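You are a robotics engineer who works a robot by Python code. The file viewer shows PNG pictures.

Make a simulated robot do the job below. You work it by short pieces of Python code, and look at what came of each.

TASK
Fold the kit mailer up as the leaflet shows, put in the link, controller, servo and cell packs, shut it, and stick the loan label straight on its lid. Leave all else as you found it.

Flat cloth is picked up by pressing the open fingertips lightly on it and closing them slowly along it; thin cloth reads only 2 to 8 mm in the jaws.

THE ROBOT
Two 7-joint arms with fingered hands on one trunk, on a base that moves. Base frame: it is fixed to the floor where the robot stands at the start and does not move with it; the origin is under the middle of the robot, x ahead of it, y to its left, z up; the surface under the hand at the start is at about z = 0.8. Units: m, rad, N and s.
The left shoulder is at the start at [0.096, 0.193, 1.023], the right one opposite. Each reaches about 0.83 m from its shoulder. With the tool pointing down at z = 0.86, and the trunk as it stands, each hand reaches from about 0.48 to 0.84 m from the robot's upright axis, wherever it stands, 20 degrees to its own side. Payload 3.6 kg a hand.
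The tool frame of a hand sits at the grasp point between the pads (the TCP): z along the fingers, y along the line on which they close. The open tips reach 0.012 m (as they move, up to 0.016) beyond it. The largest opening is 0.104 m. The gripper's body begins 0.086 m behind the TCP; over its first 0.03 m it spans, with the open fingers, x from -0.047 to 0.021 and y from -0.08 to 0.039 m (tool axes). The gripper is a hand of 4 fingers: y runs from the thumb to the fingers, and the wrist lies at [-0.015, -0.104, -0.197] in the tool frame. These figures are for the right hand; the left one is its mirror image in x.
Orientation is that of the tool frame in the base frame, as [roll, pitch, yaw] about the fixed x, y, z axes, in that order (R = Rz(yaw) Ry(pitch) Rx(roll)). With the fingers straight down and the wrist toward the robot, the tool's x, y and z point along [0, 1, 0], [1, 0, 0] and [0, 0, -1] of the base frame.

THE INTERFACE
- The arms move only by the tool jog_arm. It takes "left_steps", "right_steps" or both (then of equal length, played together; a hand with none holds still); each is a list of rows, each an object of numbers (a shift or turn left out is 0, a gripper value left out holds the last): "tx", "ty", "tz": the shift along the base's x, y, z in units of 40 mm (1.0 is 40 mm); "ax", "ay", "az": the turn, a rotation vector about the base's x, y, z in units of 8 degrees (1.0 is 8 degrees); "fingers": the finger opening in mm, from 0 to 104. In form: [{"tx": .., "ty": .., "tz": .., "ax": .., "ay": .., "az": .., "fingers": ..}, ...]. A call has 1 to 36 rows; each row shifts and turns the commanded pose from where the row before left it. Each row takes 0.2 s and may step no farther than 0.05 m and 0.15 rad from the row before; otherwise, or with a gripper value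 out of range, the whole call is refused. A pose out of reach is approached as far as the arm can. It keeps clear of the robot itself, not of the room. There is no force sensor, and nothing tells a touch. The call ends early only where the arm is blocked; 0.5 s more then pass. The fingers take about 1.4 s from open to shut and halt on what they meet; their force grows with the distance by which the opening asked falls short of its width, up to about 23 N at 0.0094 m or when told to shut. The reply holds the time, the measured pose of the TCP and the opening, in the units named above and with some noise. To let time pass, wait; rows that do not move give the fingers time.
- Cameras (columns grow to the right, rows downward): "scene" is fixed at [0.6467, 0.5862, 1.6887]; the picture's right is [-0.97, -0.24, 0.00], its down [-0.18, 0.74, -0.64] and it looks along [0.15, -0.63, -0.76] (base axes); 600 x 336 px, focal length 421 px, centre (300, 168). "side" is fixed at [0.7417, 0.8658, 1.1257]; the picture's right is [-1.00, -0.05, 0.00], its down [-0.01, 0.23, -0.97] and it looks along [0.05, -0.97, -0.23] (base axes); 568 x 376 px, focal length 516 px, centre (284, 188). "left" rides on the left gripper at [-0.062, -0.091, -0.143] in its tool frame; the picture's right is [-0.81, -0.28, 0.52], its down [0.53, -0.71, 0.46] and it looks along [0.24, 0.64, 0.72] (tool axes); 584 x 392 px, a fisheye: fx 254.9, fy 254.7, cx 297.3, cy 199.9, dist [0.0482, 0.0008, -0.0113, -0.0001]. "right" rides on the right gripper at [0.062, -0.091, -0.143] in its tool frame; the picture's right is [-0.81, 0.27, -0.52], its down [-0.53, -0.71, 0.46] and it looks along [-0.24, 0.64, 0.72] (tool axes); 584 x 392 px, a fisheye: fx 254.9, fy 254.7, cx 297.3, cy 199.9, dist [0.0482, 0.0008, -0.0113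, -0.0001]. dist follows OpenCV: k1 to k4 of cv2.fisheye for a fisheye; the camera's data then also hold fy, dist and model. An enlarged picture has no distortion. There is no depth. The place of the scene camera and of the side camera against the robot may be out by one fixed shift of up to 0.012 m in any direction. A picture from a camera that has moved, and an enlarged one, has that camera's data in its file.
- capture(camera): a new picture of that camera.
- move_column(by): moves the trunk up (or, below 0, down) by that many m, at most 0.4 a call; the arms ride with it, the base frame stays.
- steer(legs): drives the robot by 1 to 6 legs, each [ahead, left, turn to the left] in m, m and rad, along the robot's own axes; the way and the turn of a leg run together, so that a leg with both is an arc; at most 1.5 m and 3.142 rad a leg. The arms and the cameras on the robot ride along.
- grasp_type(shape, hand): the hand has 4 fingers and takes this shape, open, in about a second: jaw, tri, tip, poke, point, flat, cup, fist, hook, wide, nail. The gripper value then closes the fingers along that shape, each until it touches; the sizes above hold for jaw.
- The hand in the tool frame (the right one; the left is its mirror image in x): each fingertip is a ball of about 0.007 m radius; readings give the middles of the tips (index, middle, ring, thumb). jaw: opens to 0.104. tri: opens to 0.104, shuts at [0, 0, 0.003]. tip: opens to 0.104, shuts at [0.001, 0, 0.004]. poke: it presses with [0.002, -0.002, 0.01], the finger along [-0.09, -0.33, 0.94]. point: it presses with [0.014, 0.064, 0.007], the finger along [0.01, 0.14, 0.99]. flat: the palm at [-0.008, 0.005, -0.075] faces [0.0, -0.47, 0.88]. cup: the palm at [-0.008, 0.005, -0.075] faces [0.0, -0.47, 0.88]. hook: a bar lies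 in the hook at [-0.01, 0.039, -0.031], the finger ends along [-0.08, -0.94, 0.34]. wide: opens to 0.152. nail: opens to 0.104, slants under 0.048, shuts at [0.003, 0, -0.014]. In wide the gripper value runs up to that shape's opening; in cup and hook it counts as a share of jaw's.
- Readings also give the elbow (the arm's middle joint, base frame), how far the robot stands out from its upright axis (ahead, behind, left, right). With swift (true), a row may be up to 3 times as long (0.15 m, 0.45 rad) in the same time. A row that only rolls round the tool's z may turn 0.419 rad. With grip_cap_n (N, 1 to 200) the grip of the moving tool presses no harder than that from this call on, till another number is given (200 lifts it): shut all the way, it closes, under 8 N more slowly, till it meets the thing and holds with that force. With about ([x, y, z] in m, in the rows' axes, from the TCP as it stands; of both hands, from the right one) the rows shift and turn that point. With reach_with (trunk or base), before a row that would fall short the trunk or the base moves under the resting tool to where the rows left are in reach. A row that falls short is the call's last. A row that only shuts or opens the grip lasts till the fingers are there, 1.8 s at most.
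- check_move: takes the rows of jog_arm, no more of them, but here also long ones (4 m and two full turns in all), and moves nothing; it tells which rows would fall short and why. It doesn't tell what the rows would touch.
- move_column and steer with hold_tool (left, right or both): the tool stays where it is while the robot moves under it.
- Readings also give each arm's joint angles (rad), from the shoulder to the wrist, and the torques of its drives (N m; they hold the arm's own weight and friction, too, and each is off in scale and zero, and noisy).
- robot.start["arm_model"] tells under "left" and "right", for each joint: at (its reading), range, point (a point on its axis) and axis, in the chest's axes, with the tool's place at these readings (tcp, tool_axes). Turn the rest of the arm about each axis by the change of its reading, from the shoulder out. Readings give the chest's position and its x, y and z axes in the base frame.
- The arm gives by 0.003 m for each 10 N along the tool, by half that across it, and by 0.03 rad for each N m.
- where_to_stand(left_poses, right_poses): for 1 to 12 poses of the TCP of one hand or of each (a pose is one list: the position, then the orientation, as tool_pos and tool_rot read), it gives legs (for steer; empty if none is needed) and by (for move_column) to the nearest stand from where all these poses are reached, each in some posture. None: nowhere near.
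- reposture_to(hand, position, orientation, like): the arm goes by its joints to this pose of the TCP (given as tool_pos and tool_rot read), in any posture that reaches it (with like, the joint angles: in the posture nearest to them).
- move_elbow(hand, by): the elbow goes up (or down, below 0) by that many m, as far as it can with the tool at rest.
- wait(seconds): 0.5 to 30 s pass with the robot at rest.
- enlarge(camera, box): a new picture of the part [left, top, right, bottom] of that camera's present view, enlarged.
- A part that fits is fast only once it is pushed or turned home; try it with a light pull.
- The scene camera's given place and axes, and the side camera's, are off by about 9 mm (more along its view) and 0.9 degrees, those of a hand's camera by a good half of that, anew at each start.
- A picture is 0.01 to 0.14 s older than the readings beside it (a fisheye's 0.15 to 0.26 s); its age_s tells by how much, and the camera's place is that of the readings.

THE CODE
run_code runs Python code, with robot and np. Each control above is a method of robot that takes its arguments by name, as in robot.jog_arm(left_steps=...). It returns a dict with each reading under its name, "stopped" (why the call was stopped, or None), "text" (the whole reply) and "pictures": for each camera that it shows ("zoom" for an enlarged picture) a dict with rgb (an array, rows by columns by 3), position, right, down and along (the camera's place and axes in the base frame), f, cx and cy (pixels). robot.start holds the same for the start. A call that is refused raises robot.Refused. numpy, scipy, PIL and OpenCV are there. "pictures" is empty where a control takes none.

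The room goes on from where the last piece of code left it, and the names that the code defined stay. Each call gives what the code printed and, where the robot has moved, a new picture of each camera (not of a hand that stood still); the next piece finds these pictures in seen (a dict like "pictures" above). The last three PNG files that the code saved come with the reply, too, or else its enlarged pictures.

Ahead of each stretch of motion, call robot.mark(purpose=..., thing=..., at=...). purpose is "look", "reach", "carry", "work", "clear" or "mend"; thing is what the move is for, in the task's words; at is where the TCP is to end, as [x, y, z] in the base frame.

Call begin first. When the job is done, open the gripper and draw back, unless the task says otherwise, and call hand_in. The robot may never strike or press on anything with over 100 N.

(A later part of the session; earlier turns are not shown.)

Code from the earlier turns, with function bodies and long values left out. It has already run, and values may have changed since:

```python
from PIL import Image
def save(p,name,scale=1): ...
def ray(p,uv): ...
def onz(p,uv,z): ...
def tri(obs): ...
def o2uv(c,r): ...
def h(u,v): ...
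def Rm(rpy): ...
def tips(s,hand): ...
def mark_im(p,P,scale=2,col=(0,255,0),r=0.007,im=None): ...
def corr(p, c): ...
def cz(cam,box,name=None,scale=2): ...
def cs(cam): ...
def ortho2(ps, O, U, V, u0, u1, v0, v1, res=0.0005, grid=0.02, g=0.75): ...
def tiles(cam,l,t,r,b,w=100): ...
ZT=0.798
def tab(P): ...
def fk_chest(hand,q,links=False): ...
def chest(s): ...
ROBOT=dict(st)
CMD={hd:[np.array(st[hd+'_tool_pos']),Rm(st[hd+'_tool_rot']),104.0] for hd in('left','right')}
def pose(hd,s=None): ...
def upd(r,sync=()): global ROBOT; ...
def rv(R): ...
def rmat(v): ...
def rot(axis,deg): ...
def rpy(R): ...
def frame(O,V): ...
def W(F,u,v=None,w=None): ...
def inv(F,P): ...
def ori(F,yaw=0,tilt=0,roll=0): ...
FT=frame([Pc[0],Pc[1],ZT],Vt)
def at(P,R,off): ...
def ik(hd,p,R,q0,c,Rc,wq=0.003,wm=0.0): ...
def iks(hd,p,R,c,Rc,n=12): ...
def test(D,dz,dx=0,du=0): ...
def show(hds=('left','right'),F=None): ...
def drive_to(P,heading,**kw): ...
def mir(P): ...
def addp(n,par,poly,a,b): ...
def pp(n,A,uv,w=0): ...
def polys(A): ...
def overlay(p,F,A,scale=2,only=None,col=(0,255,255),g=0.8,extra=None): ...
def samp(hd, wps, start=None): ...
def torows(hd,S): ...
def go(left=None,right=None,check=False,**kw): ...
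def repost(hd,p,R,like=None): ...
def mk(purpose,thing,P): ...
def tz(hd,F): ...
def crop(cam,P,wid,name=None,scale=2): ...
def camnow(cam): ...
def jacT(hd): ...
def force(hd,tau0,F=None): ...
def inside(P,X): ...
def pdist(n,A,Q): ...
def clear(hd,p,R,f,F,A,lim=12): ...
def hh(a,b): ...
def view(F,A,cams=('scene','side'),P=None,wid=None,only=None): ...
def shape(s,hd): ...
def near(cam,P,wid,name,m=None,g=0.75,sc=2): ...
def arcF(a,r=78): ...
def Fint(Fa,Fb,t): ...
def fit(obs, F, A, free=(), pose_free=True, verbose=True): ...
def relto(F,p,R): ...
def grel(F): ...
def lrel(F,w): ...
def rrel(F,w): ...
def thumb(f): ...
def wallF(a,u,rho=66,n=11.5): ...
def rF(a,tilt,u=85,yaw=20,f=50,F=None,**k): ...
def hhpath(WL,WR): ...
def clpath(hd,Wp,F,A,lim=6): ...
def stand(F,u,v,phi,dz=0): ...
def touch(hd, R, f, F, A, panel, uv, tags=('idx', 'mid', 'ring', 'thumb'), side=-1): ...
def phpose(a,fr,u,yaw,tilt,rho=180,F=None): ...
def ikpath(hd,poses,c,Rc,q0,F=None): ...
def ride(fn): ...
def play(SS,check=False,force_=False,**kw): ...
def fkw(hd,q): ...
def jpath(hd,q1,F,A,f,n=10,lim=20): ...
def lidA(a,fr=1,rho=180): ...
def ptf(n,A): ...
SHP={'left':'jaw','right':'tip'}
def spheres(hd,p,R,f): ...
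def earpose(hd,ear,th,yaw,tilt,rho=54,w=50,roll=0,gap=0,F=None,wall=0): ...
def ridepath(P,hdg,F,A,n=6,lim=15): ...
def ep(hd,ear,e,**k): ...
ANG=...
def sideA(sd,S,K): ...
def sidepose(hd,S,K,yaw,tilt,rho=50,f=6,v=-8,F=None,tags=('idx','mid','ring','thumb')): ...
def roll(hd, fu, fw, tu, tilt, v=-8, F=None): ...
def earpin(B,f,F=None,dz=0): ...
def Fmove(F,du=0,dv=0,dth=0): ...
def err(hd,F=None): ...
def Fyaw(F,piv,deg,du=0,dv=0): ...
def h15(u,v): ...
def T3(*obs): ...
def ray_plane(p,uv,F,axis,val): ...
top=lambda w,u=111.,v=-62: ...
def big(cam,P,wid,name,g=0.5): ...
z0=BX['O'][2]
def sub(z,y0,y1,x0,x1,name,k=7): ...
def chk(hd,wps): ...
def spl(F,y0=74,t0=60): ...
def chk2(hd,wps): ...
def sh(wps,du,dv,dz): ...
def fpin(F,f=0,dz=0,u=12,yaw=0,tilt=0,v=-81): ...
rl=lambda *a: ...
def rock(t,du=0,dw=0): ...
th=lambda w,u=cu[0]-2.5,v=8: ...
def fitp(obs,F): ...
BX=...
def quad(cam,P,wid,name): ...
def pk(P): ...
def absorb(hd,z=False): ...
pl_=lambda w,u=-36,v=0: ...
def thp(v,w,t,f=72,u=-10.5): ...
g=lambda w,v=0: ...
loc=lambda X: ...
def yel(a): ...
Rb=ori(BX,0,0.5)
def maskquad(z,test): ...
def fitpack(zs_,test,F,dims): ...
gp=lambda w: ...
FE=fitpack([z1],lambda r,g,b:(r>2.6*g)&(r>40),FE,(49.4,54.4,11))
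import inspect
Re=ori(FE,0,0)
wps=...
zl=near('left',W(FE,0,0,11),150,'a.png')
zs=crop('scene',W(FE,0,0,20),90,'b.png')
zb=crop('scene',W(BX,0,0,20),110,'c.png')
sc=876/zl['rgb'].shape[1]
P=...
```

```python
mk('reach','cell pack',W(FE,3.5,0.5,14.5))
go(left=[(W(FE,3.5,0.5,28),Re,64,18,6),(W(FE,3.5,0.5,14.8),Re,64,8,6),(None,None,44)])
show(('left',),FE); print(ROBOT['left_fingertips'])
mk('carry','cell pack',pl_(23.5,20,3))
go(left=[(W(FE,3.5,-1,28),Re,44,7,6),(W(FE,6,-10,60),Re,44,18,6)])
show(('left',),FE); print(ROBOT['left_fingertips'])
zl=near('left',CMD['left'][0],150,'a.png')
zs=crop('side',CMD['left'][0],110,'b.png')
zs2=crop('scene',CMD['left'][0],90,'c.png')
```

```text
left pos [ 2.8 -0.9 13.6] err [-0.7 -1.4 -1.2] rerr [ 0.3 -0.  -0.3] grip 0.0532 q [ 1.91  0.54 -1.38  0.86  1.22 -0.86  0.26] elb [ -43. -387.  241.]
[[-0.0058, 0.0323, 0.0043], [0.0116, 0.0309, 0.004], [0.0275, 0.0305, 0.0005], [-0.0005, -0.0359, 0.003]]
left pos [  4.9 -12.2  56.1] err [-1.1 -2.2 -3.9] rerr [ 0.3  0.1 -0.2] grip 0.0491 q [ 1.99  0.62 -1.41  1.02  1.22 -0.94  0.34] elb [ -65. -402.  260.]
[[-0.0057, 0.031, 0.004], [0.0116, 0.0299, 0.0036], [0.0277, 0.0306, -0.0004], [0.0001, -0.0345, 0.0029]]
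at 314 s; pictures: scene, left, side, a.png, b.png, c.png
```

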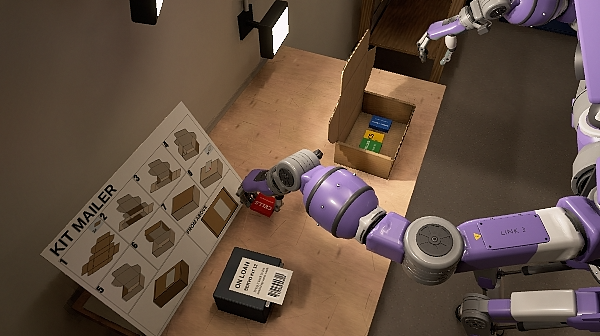

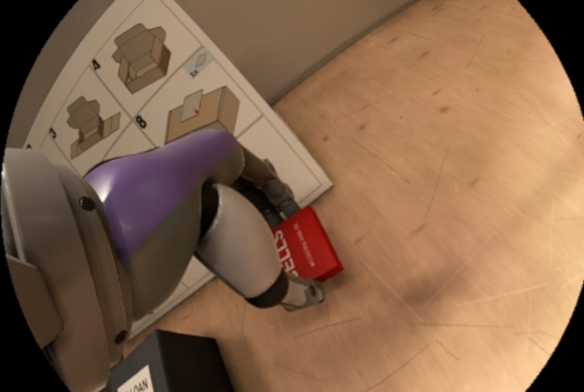

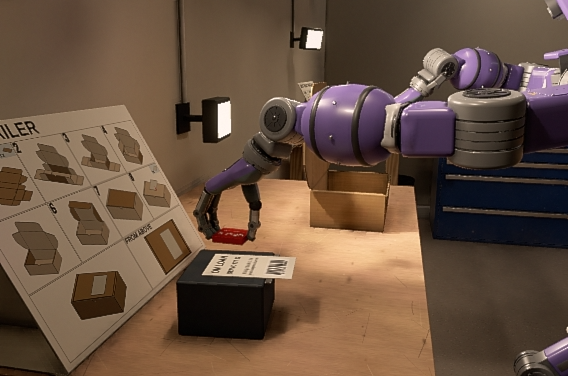

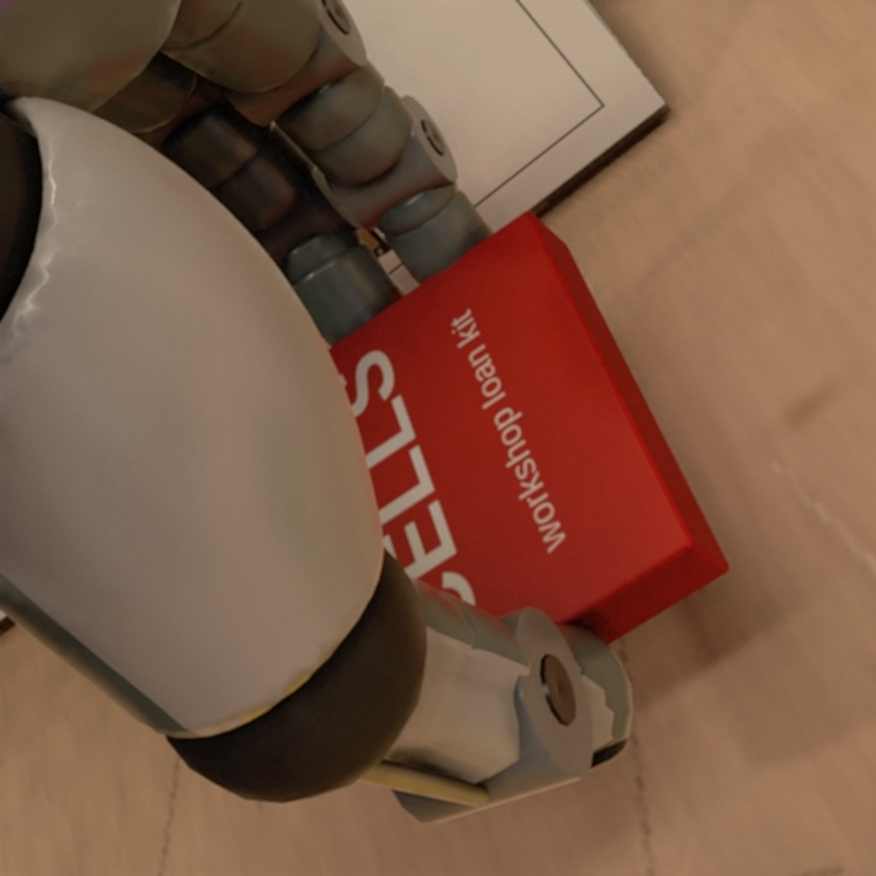

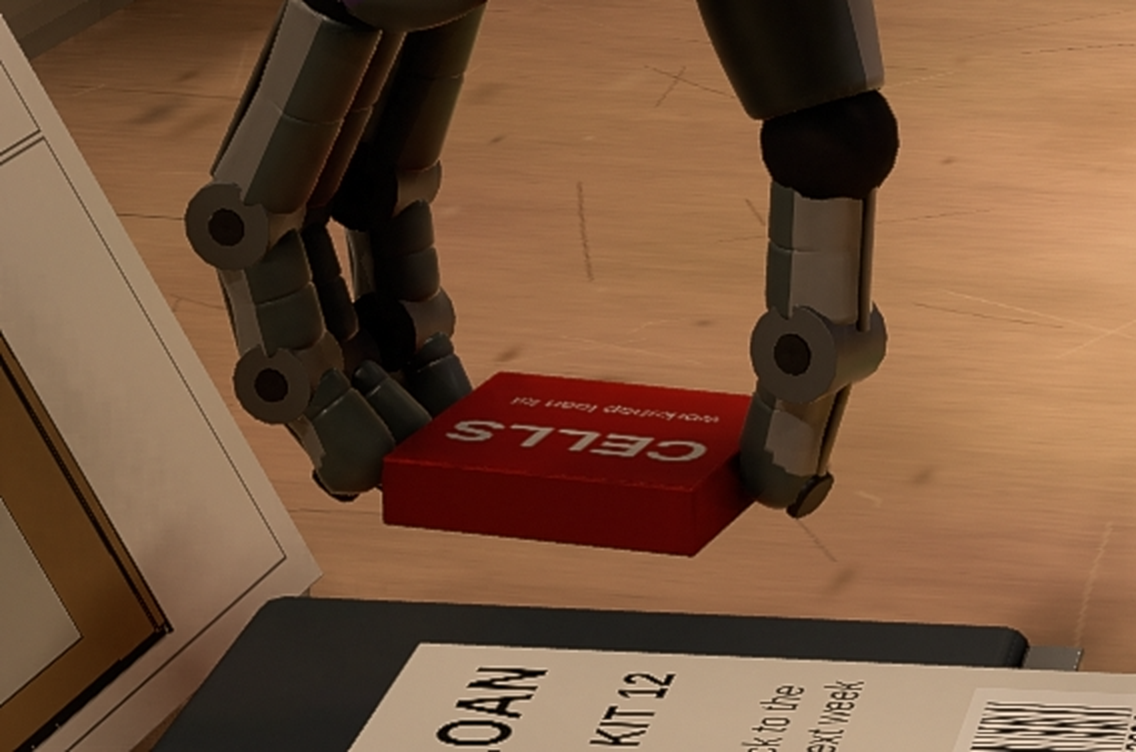

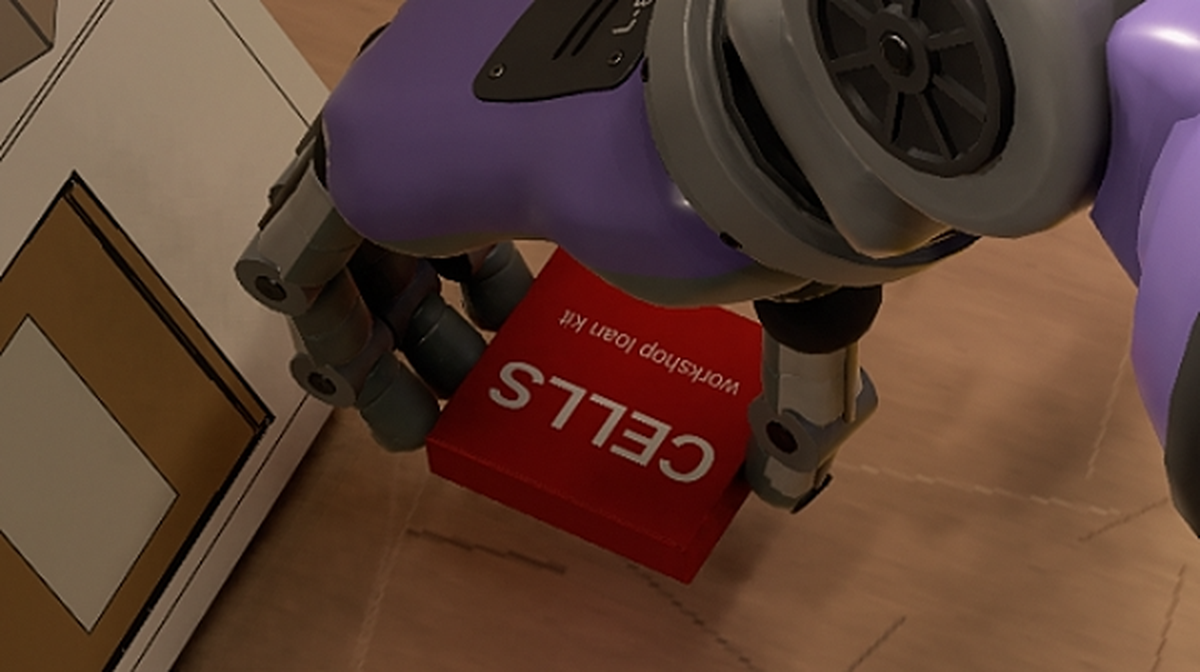

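```python
wps=[(W(FE,45,-70,105),Re,44,30,6),(W(BX,-205,0,122),Rb,44,38,6),(W(BX,-70,-4,122),Rb,44,38,6),(W(BX,5,3,105),Rb,44,30,6),(pl_(60,21,5),Rb,44,22,6),(pl_(34,21,5),Rb,44,13,6),(pl_(24,21,5),Rb,44,6,6)]
clpath('left',wps,BX,ANG,8)
mk('carry','cell pack',pl_(24,21,5))
go(left=wps)
show(('left',),BX); print(ROBOT['left_fingertips'])
zl=near('left',CMD['left'][0],150,'a.png')
zs2=crop('scene',CMD['left'][0],90,'c.png')
```

```text
left pos [19.7  2.8 20.5] err [-1.3 -2.2 -3.5] rerr [-0.1  0.1 -0.2] grip 0.0481 q [ 1.96  0.02 -1.61  1.48  0.74 -1.45  1.5 ] elb [-278. -167.  237.]
[[-0.0057, 0.031, 0.004], [0.0116, 0.0299, 0.0036], [0.0268, 0.0306, -0.0001], [0.0001, -0.0345, 0.0029]]
at 319 s; pictures: scene, left, side, a.png, c.png
```

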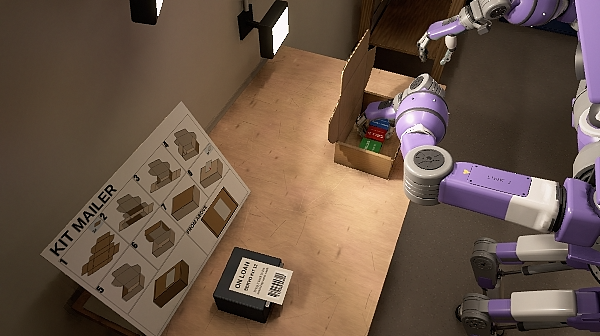

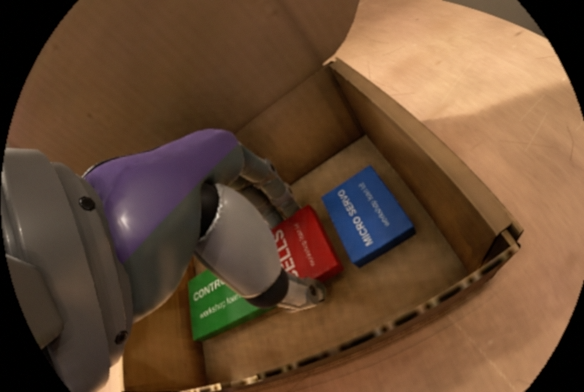

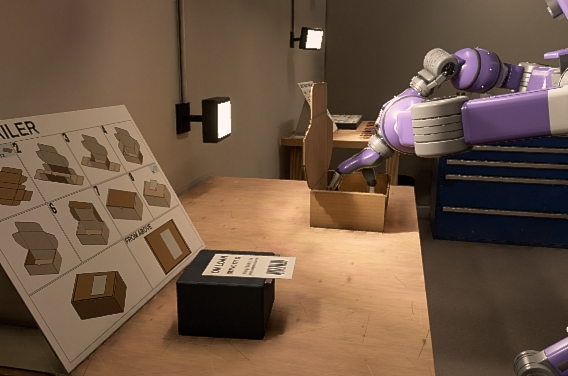

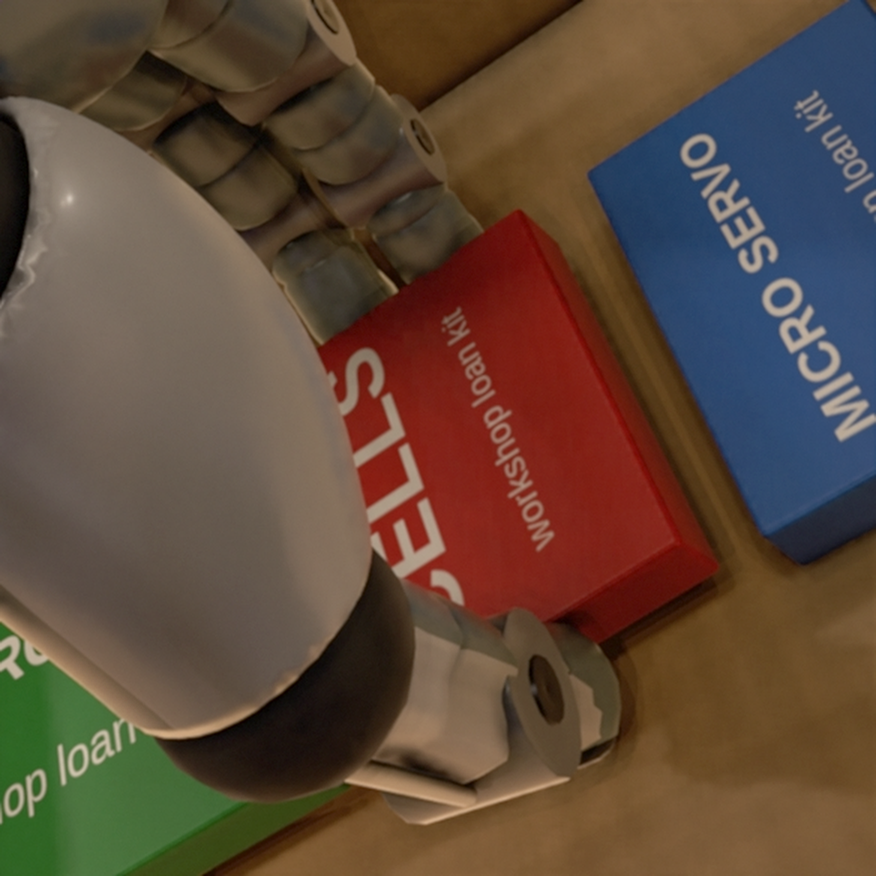

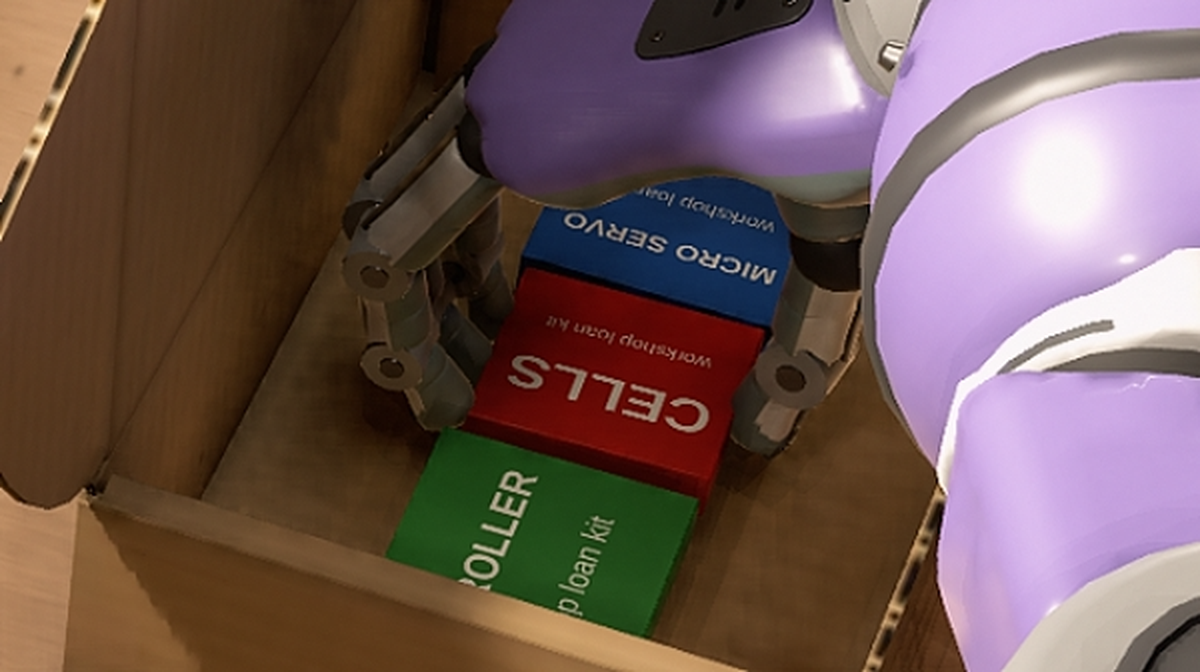

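```python
import types,dis
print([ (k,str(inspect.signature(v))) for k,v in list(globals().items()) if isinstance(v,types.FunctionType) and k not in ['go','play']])
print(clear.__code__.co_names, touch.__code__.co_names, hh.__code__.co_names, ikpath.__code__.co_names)
za=cz('scene',[130,205,185,265],'a.png')
zb=cz('scene',[160,150,235,230],'b.png')
zc=cz('side',[0,150,180,330],'c.png')
```

```text
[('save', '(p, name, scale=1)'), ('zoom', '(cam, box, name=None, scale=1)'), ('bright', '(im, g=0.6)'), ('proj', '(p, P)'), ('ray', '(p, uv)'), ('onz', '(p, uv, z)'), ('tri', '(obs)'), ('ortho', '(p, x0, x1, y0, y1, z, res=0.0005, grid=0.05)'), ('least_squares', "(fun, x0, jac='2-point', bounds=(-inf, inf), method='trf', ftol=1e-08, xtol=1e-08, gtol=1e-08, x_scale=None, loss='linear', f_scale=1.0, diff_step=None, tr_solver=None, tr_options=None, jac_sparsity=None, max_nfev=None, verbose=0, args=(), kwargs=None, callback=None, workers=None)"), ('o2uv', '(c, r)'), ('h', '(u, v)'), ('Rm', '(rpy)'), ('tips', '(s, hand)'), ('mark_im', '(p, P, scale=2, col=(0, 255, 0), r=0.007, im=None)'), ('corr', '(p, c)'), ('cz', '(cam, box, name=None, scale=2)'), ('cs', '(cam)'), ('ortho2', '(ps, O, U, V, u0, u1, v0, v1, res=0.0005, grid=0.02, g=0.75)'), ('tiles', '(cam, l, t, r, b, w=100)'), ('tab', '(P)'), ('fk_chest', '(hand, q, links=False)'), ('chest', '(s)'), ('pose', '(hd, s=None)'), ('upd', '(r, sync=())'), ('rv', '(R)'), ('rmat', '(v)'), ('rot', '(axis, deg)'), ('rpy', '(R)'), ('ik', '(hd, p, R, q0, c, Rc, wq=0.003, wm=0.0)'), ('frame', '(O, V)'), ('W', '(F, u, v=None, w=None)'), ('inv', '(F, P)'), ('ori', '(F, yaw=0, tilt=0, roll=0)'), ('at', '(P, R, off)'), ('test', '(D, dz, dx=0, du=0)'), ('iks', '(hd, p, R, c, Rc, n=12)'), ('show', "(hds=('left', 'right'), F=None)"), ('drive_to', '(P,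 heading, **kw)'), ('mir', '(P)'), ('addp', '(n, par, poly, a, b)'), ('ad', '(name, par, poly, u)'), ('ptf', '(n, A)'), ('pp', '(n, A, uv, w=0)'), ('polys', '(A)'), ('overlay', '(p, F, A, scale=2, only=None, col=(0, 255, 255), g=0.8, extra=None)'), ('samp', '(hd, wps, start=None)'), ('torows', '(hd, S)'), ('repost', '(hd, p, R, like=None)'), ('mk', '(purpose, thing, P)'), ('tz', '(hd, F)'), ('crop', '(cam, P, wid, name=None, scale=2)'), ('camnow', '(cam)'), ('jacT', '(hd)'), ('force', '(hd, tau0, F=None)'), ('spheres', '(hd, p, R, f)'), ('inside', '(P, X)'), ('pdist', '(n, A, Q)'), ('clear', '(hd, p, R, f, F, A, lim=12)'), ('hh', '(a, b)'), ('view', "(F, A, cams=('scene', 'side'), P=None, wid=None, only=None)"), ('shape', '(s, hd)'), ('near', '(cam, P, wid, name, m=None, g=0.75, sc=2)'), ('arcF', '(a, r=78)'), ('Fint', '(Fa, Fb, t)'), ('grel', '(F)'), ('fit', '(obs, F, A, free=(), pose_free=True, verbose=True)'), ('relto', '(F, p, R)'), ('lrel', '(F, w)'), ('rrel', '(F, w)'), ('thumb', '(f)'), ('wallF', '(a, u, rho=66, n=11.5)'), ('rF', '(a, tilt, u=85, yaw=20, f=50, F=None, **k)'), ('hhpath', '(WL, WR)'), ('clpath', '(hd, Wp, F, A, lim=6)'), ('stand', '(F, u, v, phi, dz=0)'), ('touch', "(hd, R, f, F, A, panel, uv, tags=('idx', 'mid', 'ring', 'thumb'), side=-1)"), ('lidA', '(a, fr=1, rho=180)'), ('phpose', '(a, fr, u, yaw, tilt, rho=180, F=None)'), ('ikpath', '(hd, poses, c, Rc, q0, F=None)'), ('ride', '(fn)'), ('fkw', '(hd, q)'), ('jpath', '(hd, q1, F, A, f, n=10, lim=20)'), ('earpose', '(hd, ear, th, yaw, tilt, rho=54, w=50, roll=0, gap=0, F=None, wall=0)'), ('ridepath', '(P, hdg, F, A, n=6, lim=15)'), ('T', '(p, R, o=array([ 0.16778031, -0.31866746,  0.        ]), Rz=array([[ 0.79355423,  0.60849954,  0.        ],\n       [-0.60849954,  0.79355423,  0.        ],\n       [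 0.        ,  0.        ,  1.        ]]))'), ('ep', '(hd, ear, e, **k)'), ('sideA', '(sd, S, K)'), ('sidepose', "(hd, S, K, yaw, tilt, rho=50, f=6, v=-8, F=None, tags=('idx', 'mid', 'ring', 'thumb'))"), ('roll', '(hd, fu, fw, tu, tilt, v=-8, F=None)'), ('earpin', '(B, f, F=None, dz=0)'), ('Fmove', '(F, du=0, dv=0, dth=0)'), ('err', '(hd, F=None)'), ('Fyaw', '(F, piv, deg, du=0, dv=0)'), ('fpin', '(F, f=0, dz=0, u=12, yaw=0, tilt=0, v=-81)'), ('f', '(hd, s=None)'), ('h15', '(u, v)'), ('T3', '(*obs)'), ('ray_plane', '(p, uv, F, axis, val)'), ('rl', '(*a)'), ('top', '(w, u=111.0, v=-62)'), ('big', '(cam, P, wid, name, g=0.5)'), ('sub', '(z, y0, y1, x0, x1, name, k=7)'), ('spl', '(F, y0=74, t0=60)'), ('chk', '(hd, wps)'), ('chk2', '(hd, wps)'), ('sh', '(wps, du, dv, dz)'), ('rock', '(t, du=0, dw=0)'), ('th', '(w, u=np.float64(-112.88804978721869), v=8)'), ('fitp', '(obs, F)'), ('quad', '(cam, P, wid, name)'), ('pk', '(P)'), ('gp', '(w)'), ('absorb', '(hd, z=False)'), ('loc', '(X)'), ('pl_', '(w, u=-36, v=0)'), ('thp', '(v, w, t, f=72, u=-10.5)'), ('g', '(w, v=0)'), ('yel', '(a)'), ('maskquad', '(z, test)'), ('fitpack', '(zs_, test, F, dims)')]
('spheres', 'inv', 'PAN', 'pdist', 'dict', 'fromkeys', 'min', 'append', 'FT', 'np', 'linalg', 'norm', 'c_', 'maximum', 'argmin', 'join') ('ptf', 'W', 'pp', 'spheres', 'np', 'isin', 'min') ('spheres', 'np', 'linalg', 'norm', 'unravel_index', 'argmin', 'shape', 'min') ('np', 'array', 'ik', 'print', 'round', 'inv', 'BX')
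at 319 s; pictures: a.png, b.png, c.png
```

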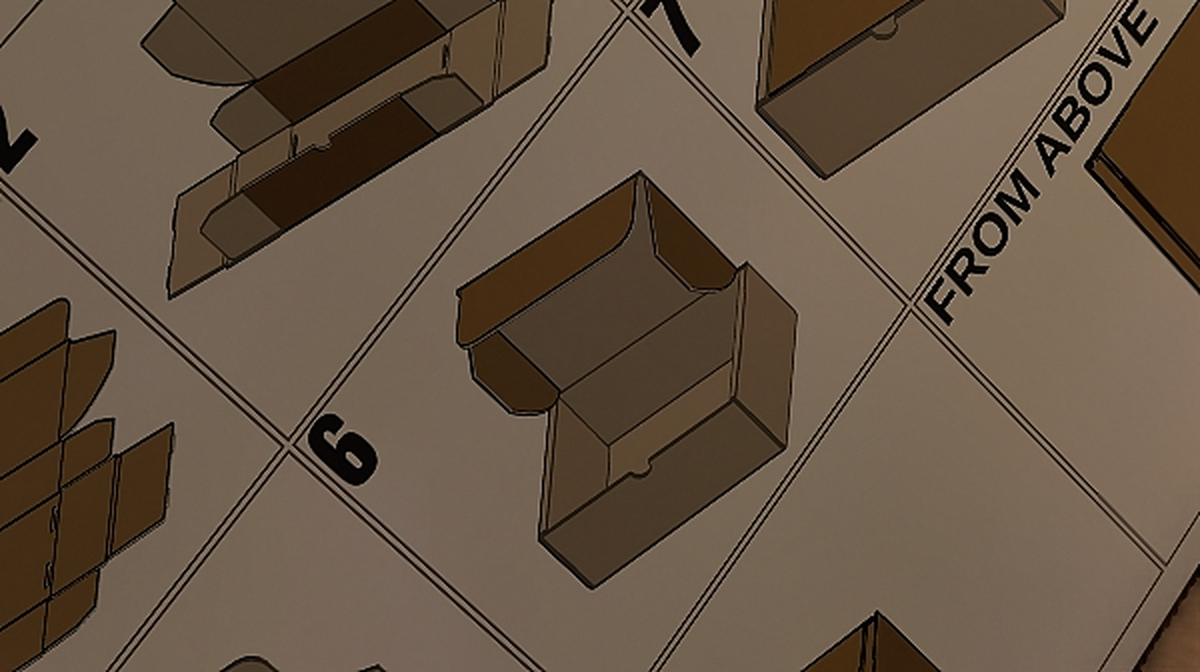

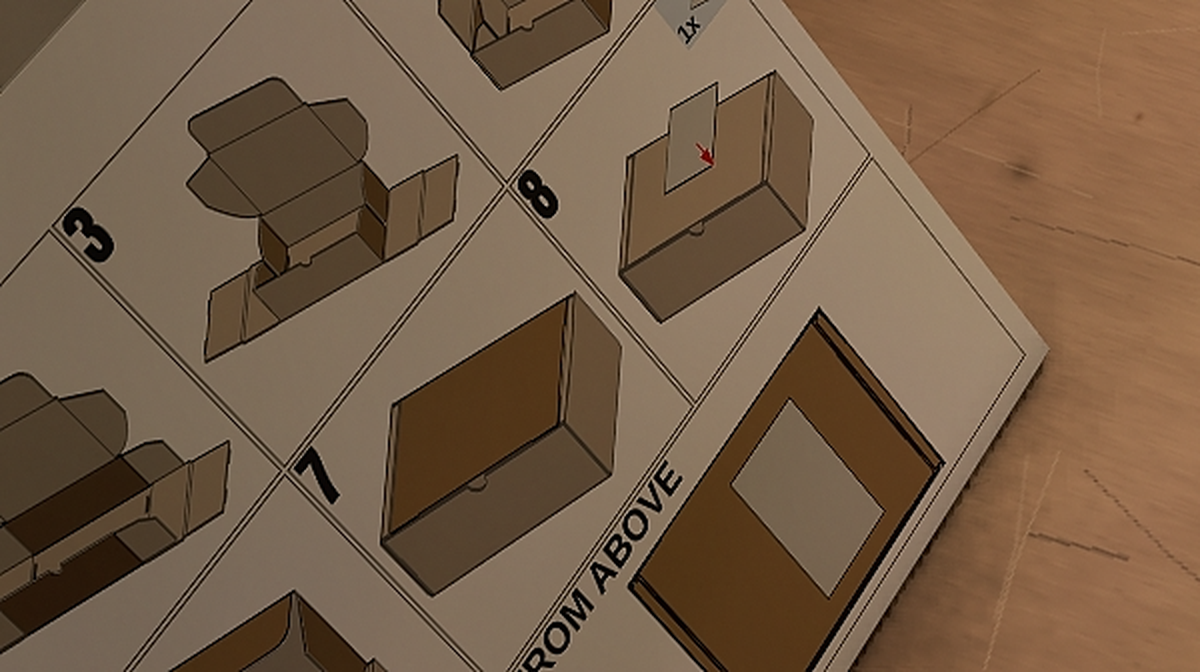

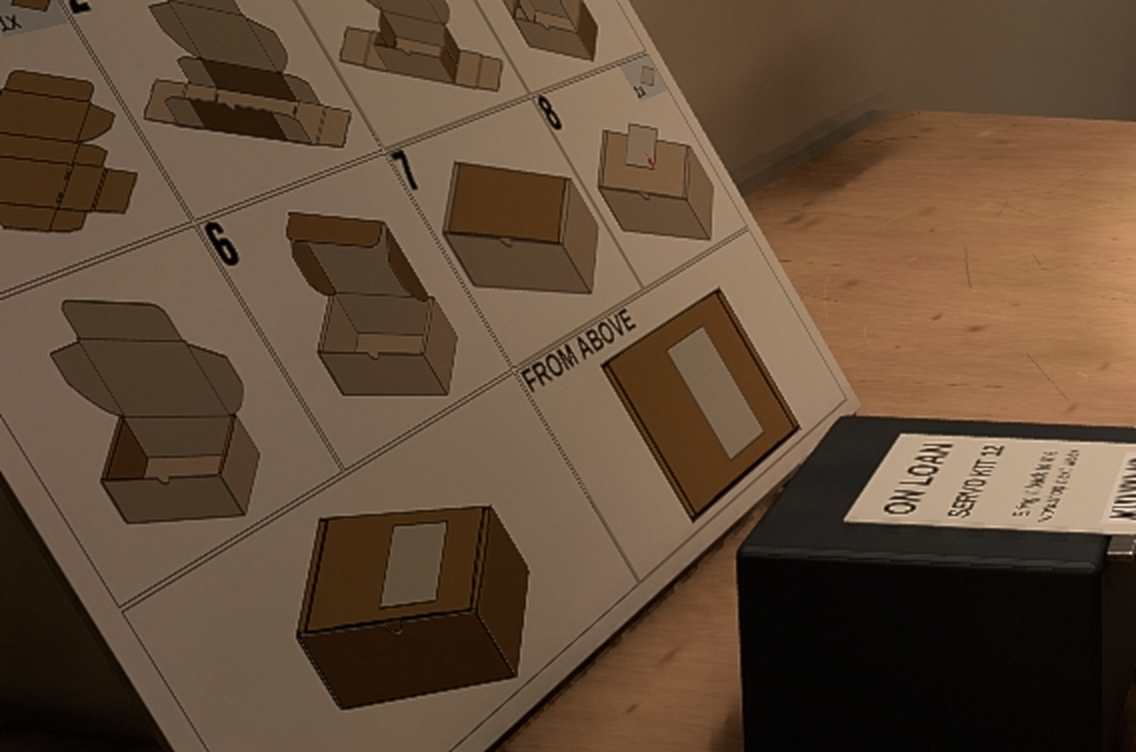

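```python
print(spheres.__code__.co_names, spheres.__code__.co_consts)
for shp in ['jaw','tip']:
    SHP['right']=shp
    S=spheres('right',np.zeros(3),np.eye(3),30)
    print(shp,len(S))
    print(np.c_[S[0]*1000,np.array(S[1])*1000].round(0).astype(int).tolist(), list(S[2]))
SHP['right']='jaw'
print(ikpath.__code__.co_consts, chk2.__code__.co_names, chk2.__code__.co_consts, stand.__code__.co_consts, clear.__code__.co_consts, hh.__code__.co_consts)
```

```text
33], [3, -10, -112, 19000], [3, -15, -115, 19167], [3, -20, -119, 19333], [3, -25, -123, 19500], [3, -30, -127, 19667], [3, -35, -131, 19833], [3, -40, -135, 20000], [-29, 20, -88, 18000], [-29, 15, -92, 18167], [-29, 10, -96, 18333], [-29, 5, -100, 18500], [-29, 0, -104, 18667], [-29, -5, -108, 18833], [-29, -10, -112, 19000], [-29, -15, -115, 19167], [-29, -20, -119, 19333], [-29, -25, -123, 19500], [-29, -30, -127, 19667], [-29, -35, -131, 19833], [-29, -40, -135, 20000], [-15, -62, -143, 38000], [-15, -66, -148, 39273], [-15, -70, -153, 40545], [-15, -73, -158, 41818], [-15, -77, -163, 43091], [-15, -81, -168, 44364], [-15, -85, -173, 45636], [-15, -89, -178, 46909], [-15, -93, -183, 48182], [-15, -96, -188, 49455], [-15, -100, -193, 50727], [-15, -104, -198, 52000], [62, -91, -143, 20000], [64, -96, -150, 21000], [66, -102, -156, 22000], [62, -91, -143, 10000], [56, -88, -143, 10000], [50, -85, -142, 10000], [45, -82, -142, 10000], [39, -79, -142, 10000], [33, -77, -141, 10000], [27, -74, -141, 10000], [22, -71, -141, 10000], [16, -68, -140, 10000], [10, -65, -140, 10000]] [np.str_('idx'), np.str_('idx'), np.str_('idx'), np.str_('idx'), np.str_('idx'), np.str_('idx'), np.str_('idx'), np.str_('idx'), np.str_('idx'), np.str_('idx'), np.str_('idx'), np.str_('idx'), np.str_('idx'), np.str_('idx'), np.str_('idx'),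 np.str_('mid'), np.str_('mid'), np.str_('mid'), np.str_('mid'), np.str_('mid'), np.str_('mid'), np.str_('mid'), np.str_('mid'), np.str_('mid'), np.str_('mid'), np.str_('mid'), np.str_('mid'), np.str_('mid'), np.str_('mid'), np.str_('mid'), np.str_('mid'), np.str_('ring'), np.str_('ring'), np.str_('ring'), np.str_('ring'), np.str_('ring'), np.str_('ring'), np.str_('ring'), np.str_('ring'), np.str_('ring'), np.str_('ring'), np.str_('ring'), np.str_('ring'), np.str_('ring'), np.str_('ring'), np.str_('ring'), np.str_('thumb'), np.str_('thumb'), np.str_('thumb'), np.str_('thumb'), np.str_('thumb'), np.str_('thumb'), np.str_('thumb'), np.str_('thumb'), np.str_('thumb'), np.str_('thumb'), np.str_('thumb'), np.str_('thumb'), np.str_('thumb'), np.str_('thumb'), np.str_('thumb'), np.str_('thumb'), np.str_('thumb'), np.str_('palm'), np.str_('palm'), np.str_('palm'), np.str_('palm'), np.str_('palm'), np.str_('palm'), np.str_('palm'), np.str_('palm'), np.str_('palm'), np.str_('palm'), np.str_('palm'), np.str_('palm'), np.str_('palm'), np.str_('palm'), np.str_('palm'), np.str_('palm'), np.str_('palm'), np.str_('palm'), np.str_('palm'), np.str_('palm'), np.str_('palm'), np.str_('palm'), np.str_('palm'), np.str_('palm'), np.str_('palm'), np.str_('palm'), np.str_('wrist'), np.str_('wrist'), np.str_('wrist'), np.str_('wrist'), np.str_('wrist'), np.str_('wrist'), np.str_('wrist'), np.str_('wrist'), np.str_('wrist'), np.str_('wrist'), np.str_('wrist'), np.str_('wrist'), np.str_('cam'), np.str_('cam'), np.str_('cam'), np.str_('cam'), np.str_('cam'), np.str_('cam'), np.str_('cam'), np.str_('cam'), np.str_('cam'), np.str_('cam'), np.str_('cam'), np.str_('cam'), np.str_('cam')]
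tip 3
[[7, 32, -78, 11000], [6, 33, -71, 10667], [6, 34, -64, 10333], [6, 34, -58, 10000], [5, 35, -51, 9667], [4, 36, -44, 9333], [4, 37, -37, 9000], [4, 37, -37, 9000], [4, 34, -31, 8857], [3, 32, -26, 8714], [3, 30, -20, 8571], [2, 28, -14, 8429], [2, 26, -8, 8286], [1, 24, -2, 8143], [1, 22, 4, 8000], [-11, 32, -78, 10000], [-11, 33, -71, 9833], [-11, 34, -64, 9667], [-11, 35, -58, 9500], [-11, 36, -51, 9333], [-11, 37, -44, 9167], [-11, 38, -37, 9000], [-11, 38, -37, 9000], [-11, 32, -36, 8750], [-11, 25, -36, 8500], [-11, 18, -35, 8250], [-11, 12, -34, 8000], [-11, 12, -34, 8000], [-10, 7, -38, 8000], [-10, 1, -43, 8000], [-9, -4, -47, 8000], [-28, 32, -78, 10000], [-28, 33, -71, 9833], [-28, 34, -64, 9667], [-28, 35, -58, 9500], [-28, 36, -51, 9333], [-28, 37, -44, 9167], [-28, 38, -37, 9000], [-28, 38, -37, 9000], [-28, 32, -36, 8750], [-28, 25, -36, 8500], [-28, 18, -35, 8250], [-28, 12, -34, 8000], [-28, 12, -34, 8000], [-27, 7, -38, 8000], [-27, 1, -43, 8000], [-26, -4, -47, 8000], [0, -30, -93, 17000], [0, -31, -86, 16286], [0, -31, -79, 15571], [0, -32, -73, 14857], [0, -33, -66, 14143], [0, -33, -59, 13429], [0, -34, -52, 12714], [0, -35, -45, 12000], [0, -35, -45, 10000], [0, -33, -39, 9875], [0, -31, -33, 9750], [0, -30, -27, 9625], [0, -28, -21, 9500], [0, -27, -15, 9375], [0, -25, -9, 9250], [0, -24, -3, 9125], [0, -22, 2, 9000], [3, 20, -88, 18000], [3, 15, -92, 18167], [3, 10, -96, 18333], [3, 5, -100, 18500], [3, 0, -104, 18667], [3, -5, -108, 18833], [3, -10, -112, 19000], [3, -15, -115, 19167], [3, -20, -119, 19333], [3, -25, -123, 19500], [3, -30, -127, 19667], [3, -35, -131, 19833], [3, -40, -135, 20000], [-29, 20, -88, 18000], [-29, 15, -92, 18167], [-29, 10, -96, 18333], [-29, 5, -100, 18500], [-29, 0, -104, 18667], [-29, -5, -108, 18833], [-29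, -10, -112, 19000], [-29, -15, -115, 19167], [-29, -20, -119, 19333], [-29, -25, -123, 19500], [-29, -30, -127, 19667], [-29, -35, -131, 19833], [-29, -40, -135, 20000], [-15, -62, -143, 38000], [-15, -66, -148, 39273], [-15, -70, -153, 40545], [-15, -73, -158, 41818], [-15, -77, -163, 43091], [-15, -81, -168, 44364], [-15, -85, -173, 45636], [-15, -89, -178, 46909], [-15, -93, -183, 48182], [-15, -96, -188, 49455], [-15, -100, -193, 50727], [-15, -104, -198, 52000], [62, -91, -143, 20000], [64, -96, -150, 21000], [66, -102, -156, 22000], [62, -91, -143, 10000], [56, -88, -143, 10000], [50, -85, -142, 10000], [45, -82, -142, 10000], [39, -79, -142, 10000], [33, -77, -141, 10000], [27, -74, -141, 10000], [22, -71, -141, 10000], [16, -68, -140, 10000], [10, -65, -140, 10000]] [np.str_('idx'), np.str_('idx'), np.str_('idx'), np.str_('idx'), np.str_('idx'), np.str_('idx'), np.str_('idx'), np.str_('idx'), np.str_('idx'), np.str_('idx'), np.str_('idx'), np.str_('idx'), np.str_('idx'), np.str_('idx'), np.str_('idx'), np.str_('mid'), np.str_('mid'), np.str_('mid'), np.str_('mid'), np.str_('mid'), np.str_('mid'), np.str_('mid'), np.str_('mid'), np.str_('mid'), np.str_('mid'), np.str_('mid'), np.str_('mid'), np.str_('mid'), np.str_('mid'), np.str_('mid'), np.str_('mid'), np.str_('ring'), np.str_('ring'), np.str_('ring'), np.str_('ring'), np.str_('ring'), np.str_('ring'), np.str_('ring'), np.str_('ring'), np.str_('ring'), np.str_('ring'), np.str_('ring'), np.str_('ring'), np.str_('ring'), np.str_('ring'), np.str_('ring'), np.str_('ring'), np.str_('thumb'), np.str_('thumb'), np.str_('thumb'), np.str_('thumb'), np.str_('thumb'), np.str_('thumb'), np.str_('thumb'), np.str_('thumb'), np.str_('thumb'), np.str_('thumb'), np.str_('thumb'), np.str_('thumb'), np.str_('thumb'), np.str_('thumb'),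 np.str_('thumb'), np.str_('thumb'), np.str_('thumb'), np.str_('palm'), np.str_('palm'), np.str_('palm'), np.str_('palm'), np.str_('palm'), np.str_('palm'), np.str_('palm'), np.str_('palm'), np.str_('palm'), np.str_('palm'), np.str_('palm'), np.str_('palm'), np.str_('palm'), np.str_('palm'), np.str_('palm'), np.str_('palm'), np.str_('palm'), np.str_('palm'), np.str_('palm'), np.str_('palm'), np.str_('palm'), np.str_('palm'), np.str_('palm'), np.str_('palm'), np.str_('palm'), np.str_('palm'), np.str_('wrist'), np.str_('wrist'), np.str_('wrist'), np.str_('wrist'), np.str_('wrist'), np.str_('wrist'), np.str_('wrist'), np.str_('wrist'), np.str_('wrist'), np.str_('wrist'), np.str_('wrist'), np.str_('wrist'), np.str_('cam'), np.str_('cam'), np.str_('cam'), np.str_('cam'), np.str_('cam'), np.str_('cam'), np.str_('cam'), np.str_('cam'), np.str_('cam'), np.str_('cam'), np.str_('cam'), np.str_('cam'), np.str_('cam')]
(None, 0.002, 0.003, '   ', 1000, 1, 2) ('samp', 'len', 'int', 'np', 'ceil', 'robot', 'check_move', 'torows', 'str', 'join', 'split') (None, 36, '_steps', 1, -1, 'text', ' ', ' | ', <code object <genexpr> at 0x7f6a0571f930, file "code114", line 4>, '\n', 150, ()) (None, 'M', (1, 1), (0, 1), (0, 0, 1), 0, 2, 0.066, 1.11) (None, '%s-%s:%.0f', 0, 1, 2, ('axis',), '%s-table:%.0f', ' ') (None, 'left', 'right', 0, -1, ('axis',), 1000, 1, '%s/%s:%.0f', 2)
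at 319 s; pictures: none, as the robot has not moved
```

```python
zs=crop('scene',W(BX,0,60,170),190)
zd=crop('side',W(BX,0,40,160),230)
o=overlay(zs,BX,ANG,only=['lid','tuck','dL','dR','F','SL']); 
print(type(o))
o.save('a.png') if hasattr(o,'save') else Image.fromarray(o).save('a.png')
o=overlay(zd,BX,ANG,only=['lid','tuck','dL','dR','F','SL'])
o.save('b.png') if hasattr(o,'save') else Image.fromarray(o).save('b.png')
save(zd,'c.png',2)
```

```text
<class 'numpy.ndarray'>
at 319 s; pictures: a.png, b.png, c.png
```

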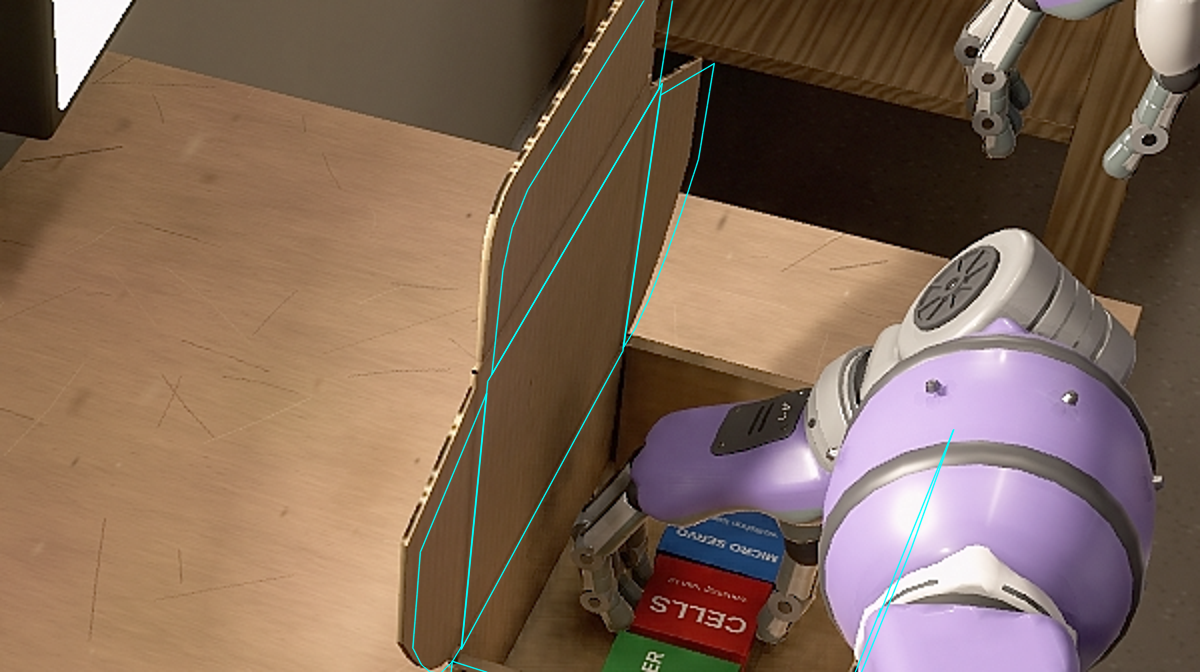

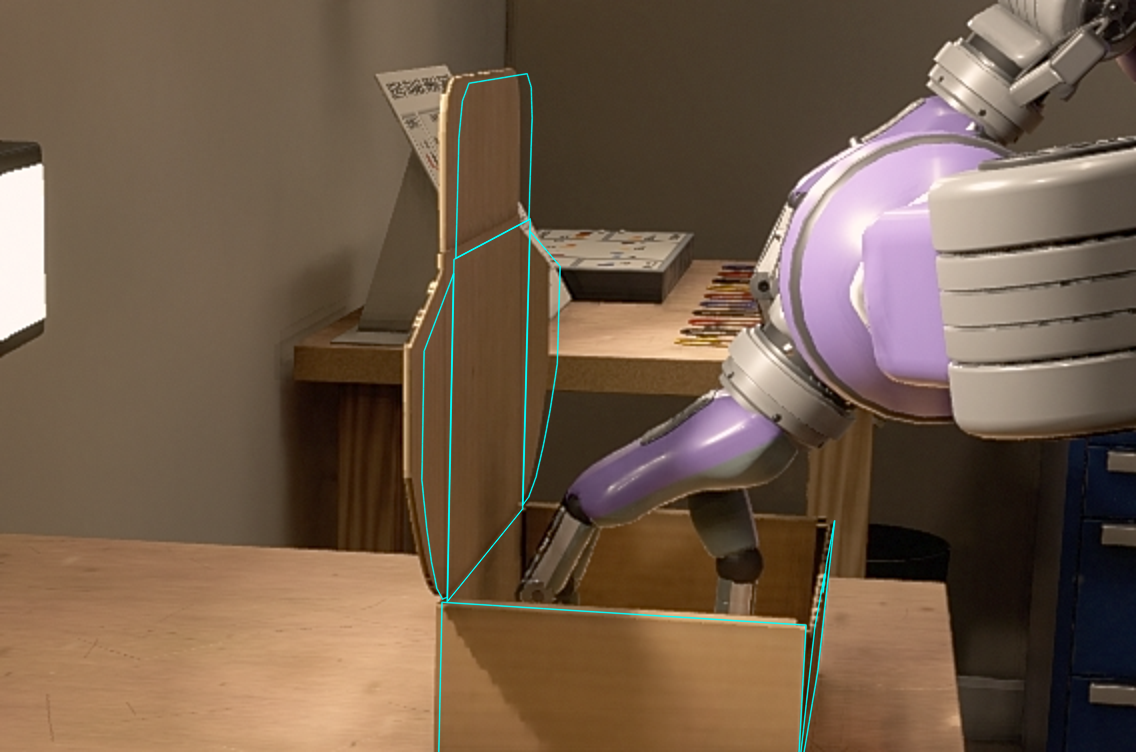

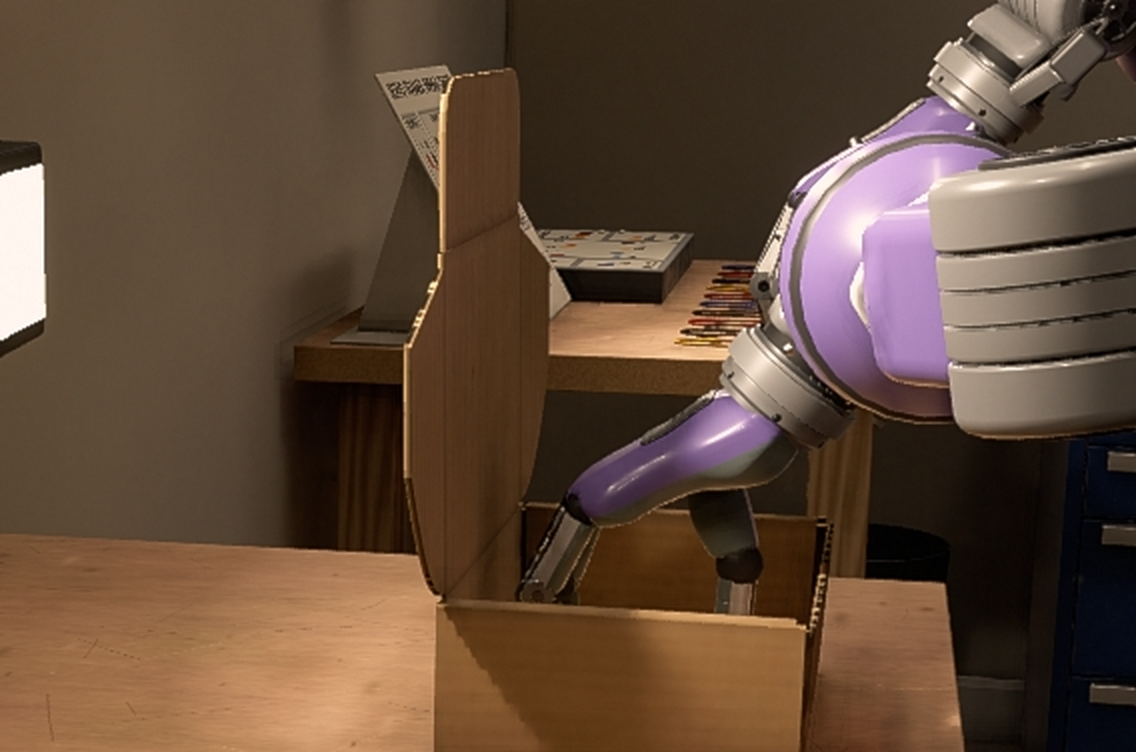

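```python
pts={'dL top':((404,542),(407,346)),'dL low':((401,642),(409,479)),'crease L':((476,372),(441,254)),'dR top':((700,59),(548,264)),'tuck TL':((509,178),(452,77)),'hinge L':((452,660),(443,599)),'hinge R':((621,338),(522,506))}
for k,(a,b) in pts.items():
    r=tri([(zs,h(*a)),(zd,h(*b))])
    P=r[0] if isinstance(r,tuple) else r
    print(k,inv(BX,P).round(1), r[1] if isinstance(r,tuple) else '')
for n,uv in [('dL',(-176,272)),('dL',(-176,220)),('lid',(-107.5,302)),('dR',(176,272)),('tuck',(-82,374))]: print(n,pp(n,ANG,uv).round(1))
```

```text
dL top [-175.2   82.8  196.1] [0.0001, 0.0001]
dL low [-174.9   81.1  142.2] [0.0, 0.0]
crease L [-106.5   82.2  226.3] [0.0002, 0.0002]
dR top [174.5  76.5 195.5] [0.0001, 0.0001]
tuck TL [-81.7  84.  298.9] [0.0002, 0.0002]
hinge L [-118.6   76.5   80.1] [0.0002, 0.0002]
hinge R [116.2  79.   76.2] [0.0011, 0.0011]
dL [-176.    75.9  194.5]
dL [-176.    75.8  142.5]
lid [-107.5   76.8  224.5]
dR [175.6  70.3 194.5]
tuck [-82.   76.6 296.5]
at 319 s; pictures: none, as the robot has not moved
```

```python
rad=np.radians
HG=np.array([0,78.5,78.])
def lidax(ph): 
    a=rad(ph); return np.array([0,-np.sin(a),np.cos(a)]),np.array([0,-np.cos(a),-np.sin(a)])
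def idxoff(hd,f): return np.array([1 if hd=='right' else -1,f/2+7,4.])
def tuckball(ph,th,u,b,gap=0):
    s,n=lidax(ph); t,ni=lidax(ph+th)
    return HG+148*s+b*t-(8.25+gap)*ni+[u,0,0]
def tuckpose(ph,th,tau,f,u=50,b=58,gap=0,yaw=0,hd='right',F=None,fa=None):
    F=F or BX
    R=ori(F,yaw,tau); fa=max(f,2.5) if fa is None else fa
    return W(F,*tuckball(ph,th,u,b,gap))-R@idxoff(hd,fa)/1000,R,f
def flapR(sd,ga,p,F=None):
    F=F or BX
    z=np.array([-sd*np.cos(rad(ga))*np.cos(rad(p)),np.sin(rad(ga))*np.cos(rad(p)),-np.sin(rad(p))])
    y=np.array([sd*np.sin(rad(ga)),np.cos(rad(ga)),0]); x=np.cross(y,z)
    return F['M']@np.c_[x,y,z]
def flapball(sd,ph,th,s=105,d=50,gap=0):
    sv,n=lidax(ph); U=np.array([sd,0,0.])
    e=np.cos(rad(th))*U+np.sin(rad(th))*n; no=np.sin(rad(th))*U-np.cos(rad(th))*n
    return HG+s*sv+107.5*U+d*e+(8.25+gap)*no
def flappose(hd,ph,th,ga,p,f,s=105,d=50,gap=0,F=None,fa=None):
    F=F or BX; sd=1 if hd=='right' else -1
    R=flapR(sd,ga,p,F); fa=max(f,2.5) if fa is None else fa
    return W(F,*flapball(sd,ph,th,s,d,gap))-R@idxoff(hd,fa)/1000,R,f
def AA(ph,th,tk): 
    A=dict(ANG); A.update(lid=ph,dL=th,dR=th,tuck=tk); return A
print(np.round(BX['M']@[1,0,0],3), np.round((W(BX,1000,0,0)-BX['O']),3))
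SHP.update(left='tip',right='tip')
for ga,p,f in [(50,30,40),(45,10,40),(35,10,40),(35,0,40),(30,20,40),(25,25,50),(20,30,60)]:
    print('ga,p,f',ga,p,f)
    for ph in (0,30,55):
        P=flappose('right',ph,95,ga,p,f,d=44)
        print('  ',ph,clear('right',*P,BX,AA(ph,95,60),14))
SHP.update(left='jaw',right='jaw')
```

```text
[-0.177 -0.984  0.   ] [-0.177 -0.984  0.   ]
ga,p,f 50 30 40
   0 idx-dR:-2
   30 idx-dR:-2
   55 thumb-tuck:-6 ring-SR:12 idx-TR:14 ring-TR:12 idx-dR:-2
ga,p,f 45 10 40
   0 idx-dR:-2
   30 idx-dR:-2
   55 ring-F:6 thumb-tuck:14 ring-eFR:6 mid-SR:12 ring-SR:3 idx-TR:14 mid-TR:11 ring-TR:4 ring-IR:11 idx-dR:-2
ga,p,f 35 10 40
   0 idx-dR:-1
   30 idx-dR:-2
   55 thumb-F:14 ring-eFR:13 ring-SR:10 idx-TR:14 ring-TR:11 idx-dR:-2
ga,p,f 35 0 40
   0 idx-dR:-1
   30 idx-dR:-1
   55 ring-F:10 thumb-F:13 ring-eFR:9 mid-SR:10 ring-SR:6 idx-TR:13 mid-TR:10 ring-TR:8 idx-dR:-2
ga,p,f 30 20 40
   0 idx-dR:-1
   30 idx-dR:-2
   55 thumb-F:14 idx-TR:14 idx-dR:-2
ga,p,f 25 25 50
   0 idx-dR:-1
   30 idx-dR:-2
   55 thumb-tuck:13 idx-TR:14 idx-dR:-2
ga,p,f 20 30 60
   0 idx-dR:-1
   30 idx-dR:-2
   55 idx-TR:14 idx-dR:-2
at 319 s; pictures: none, as the robot has not moved
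```

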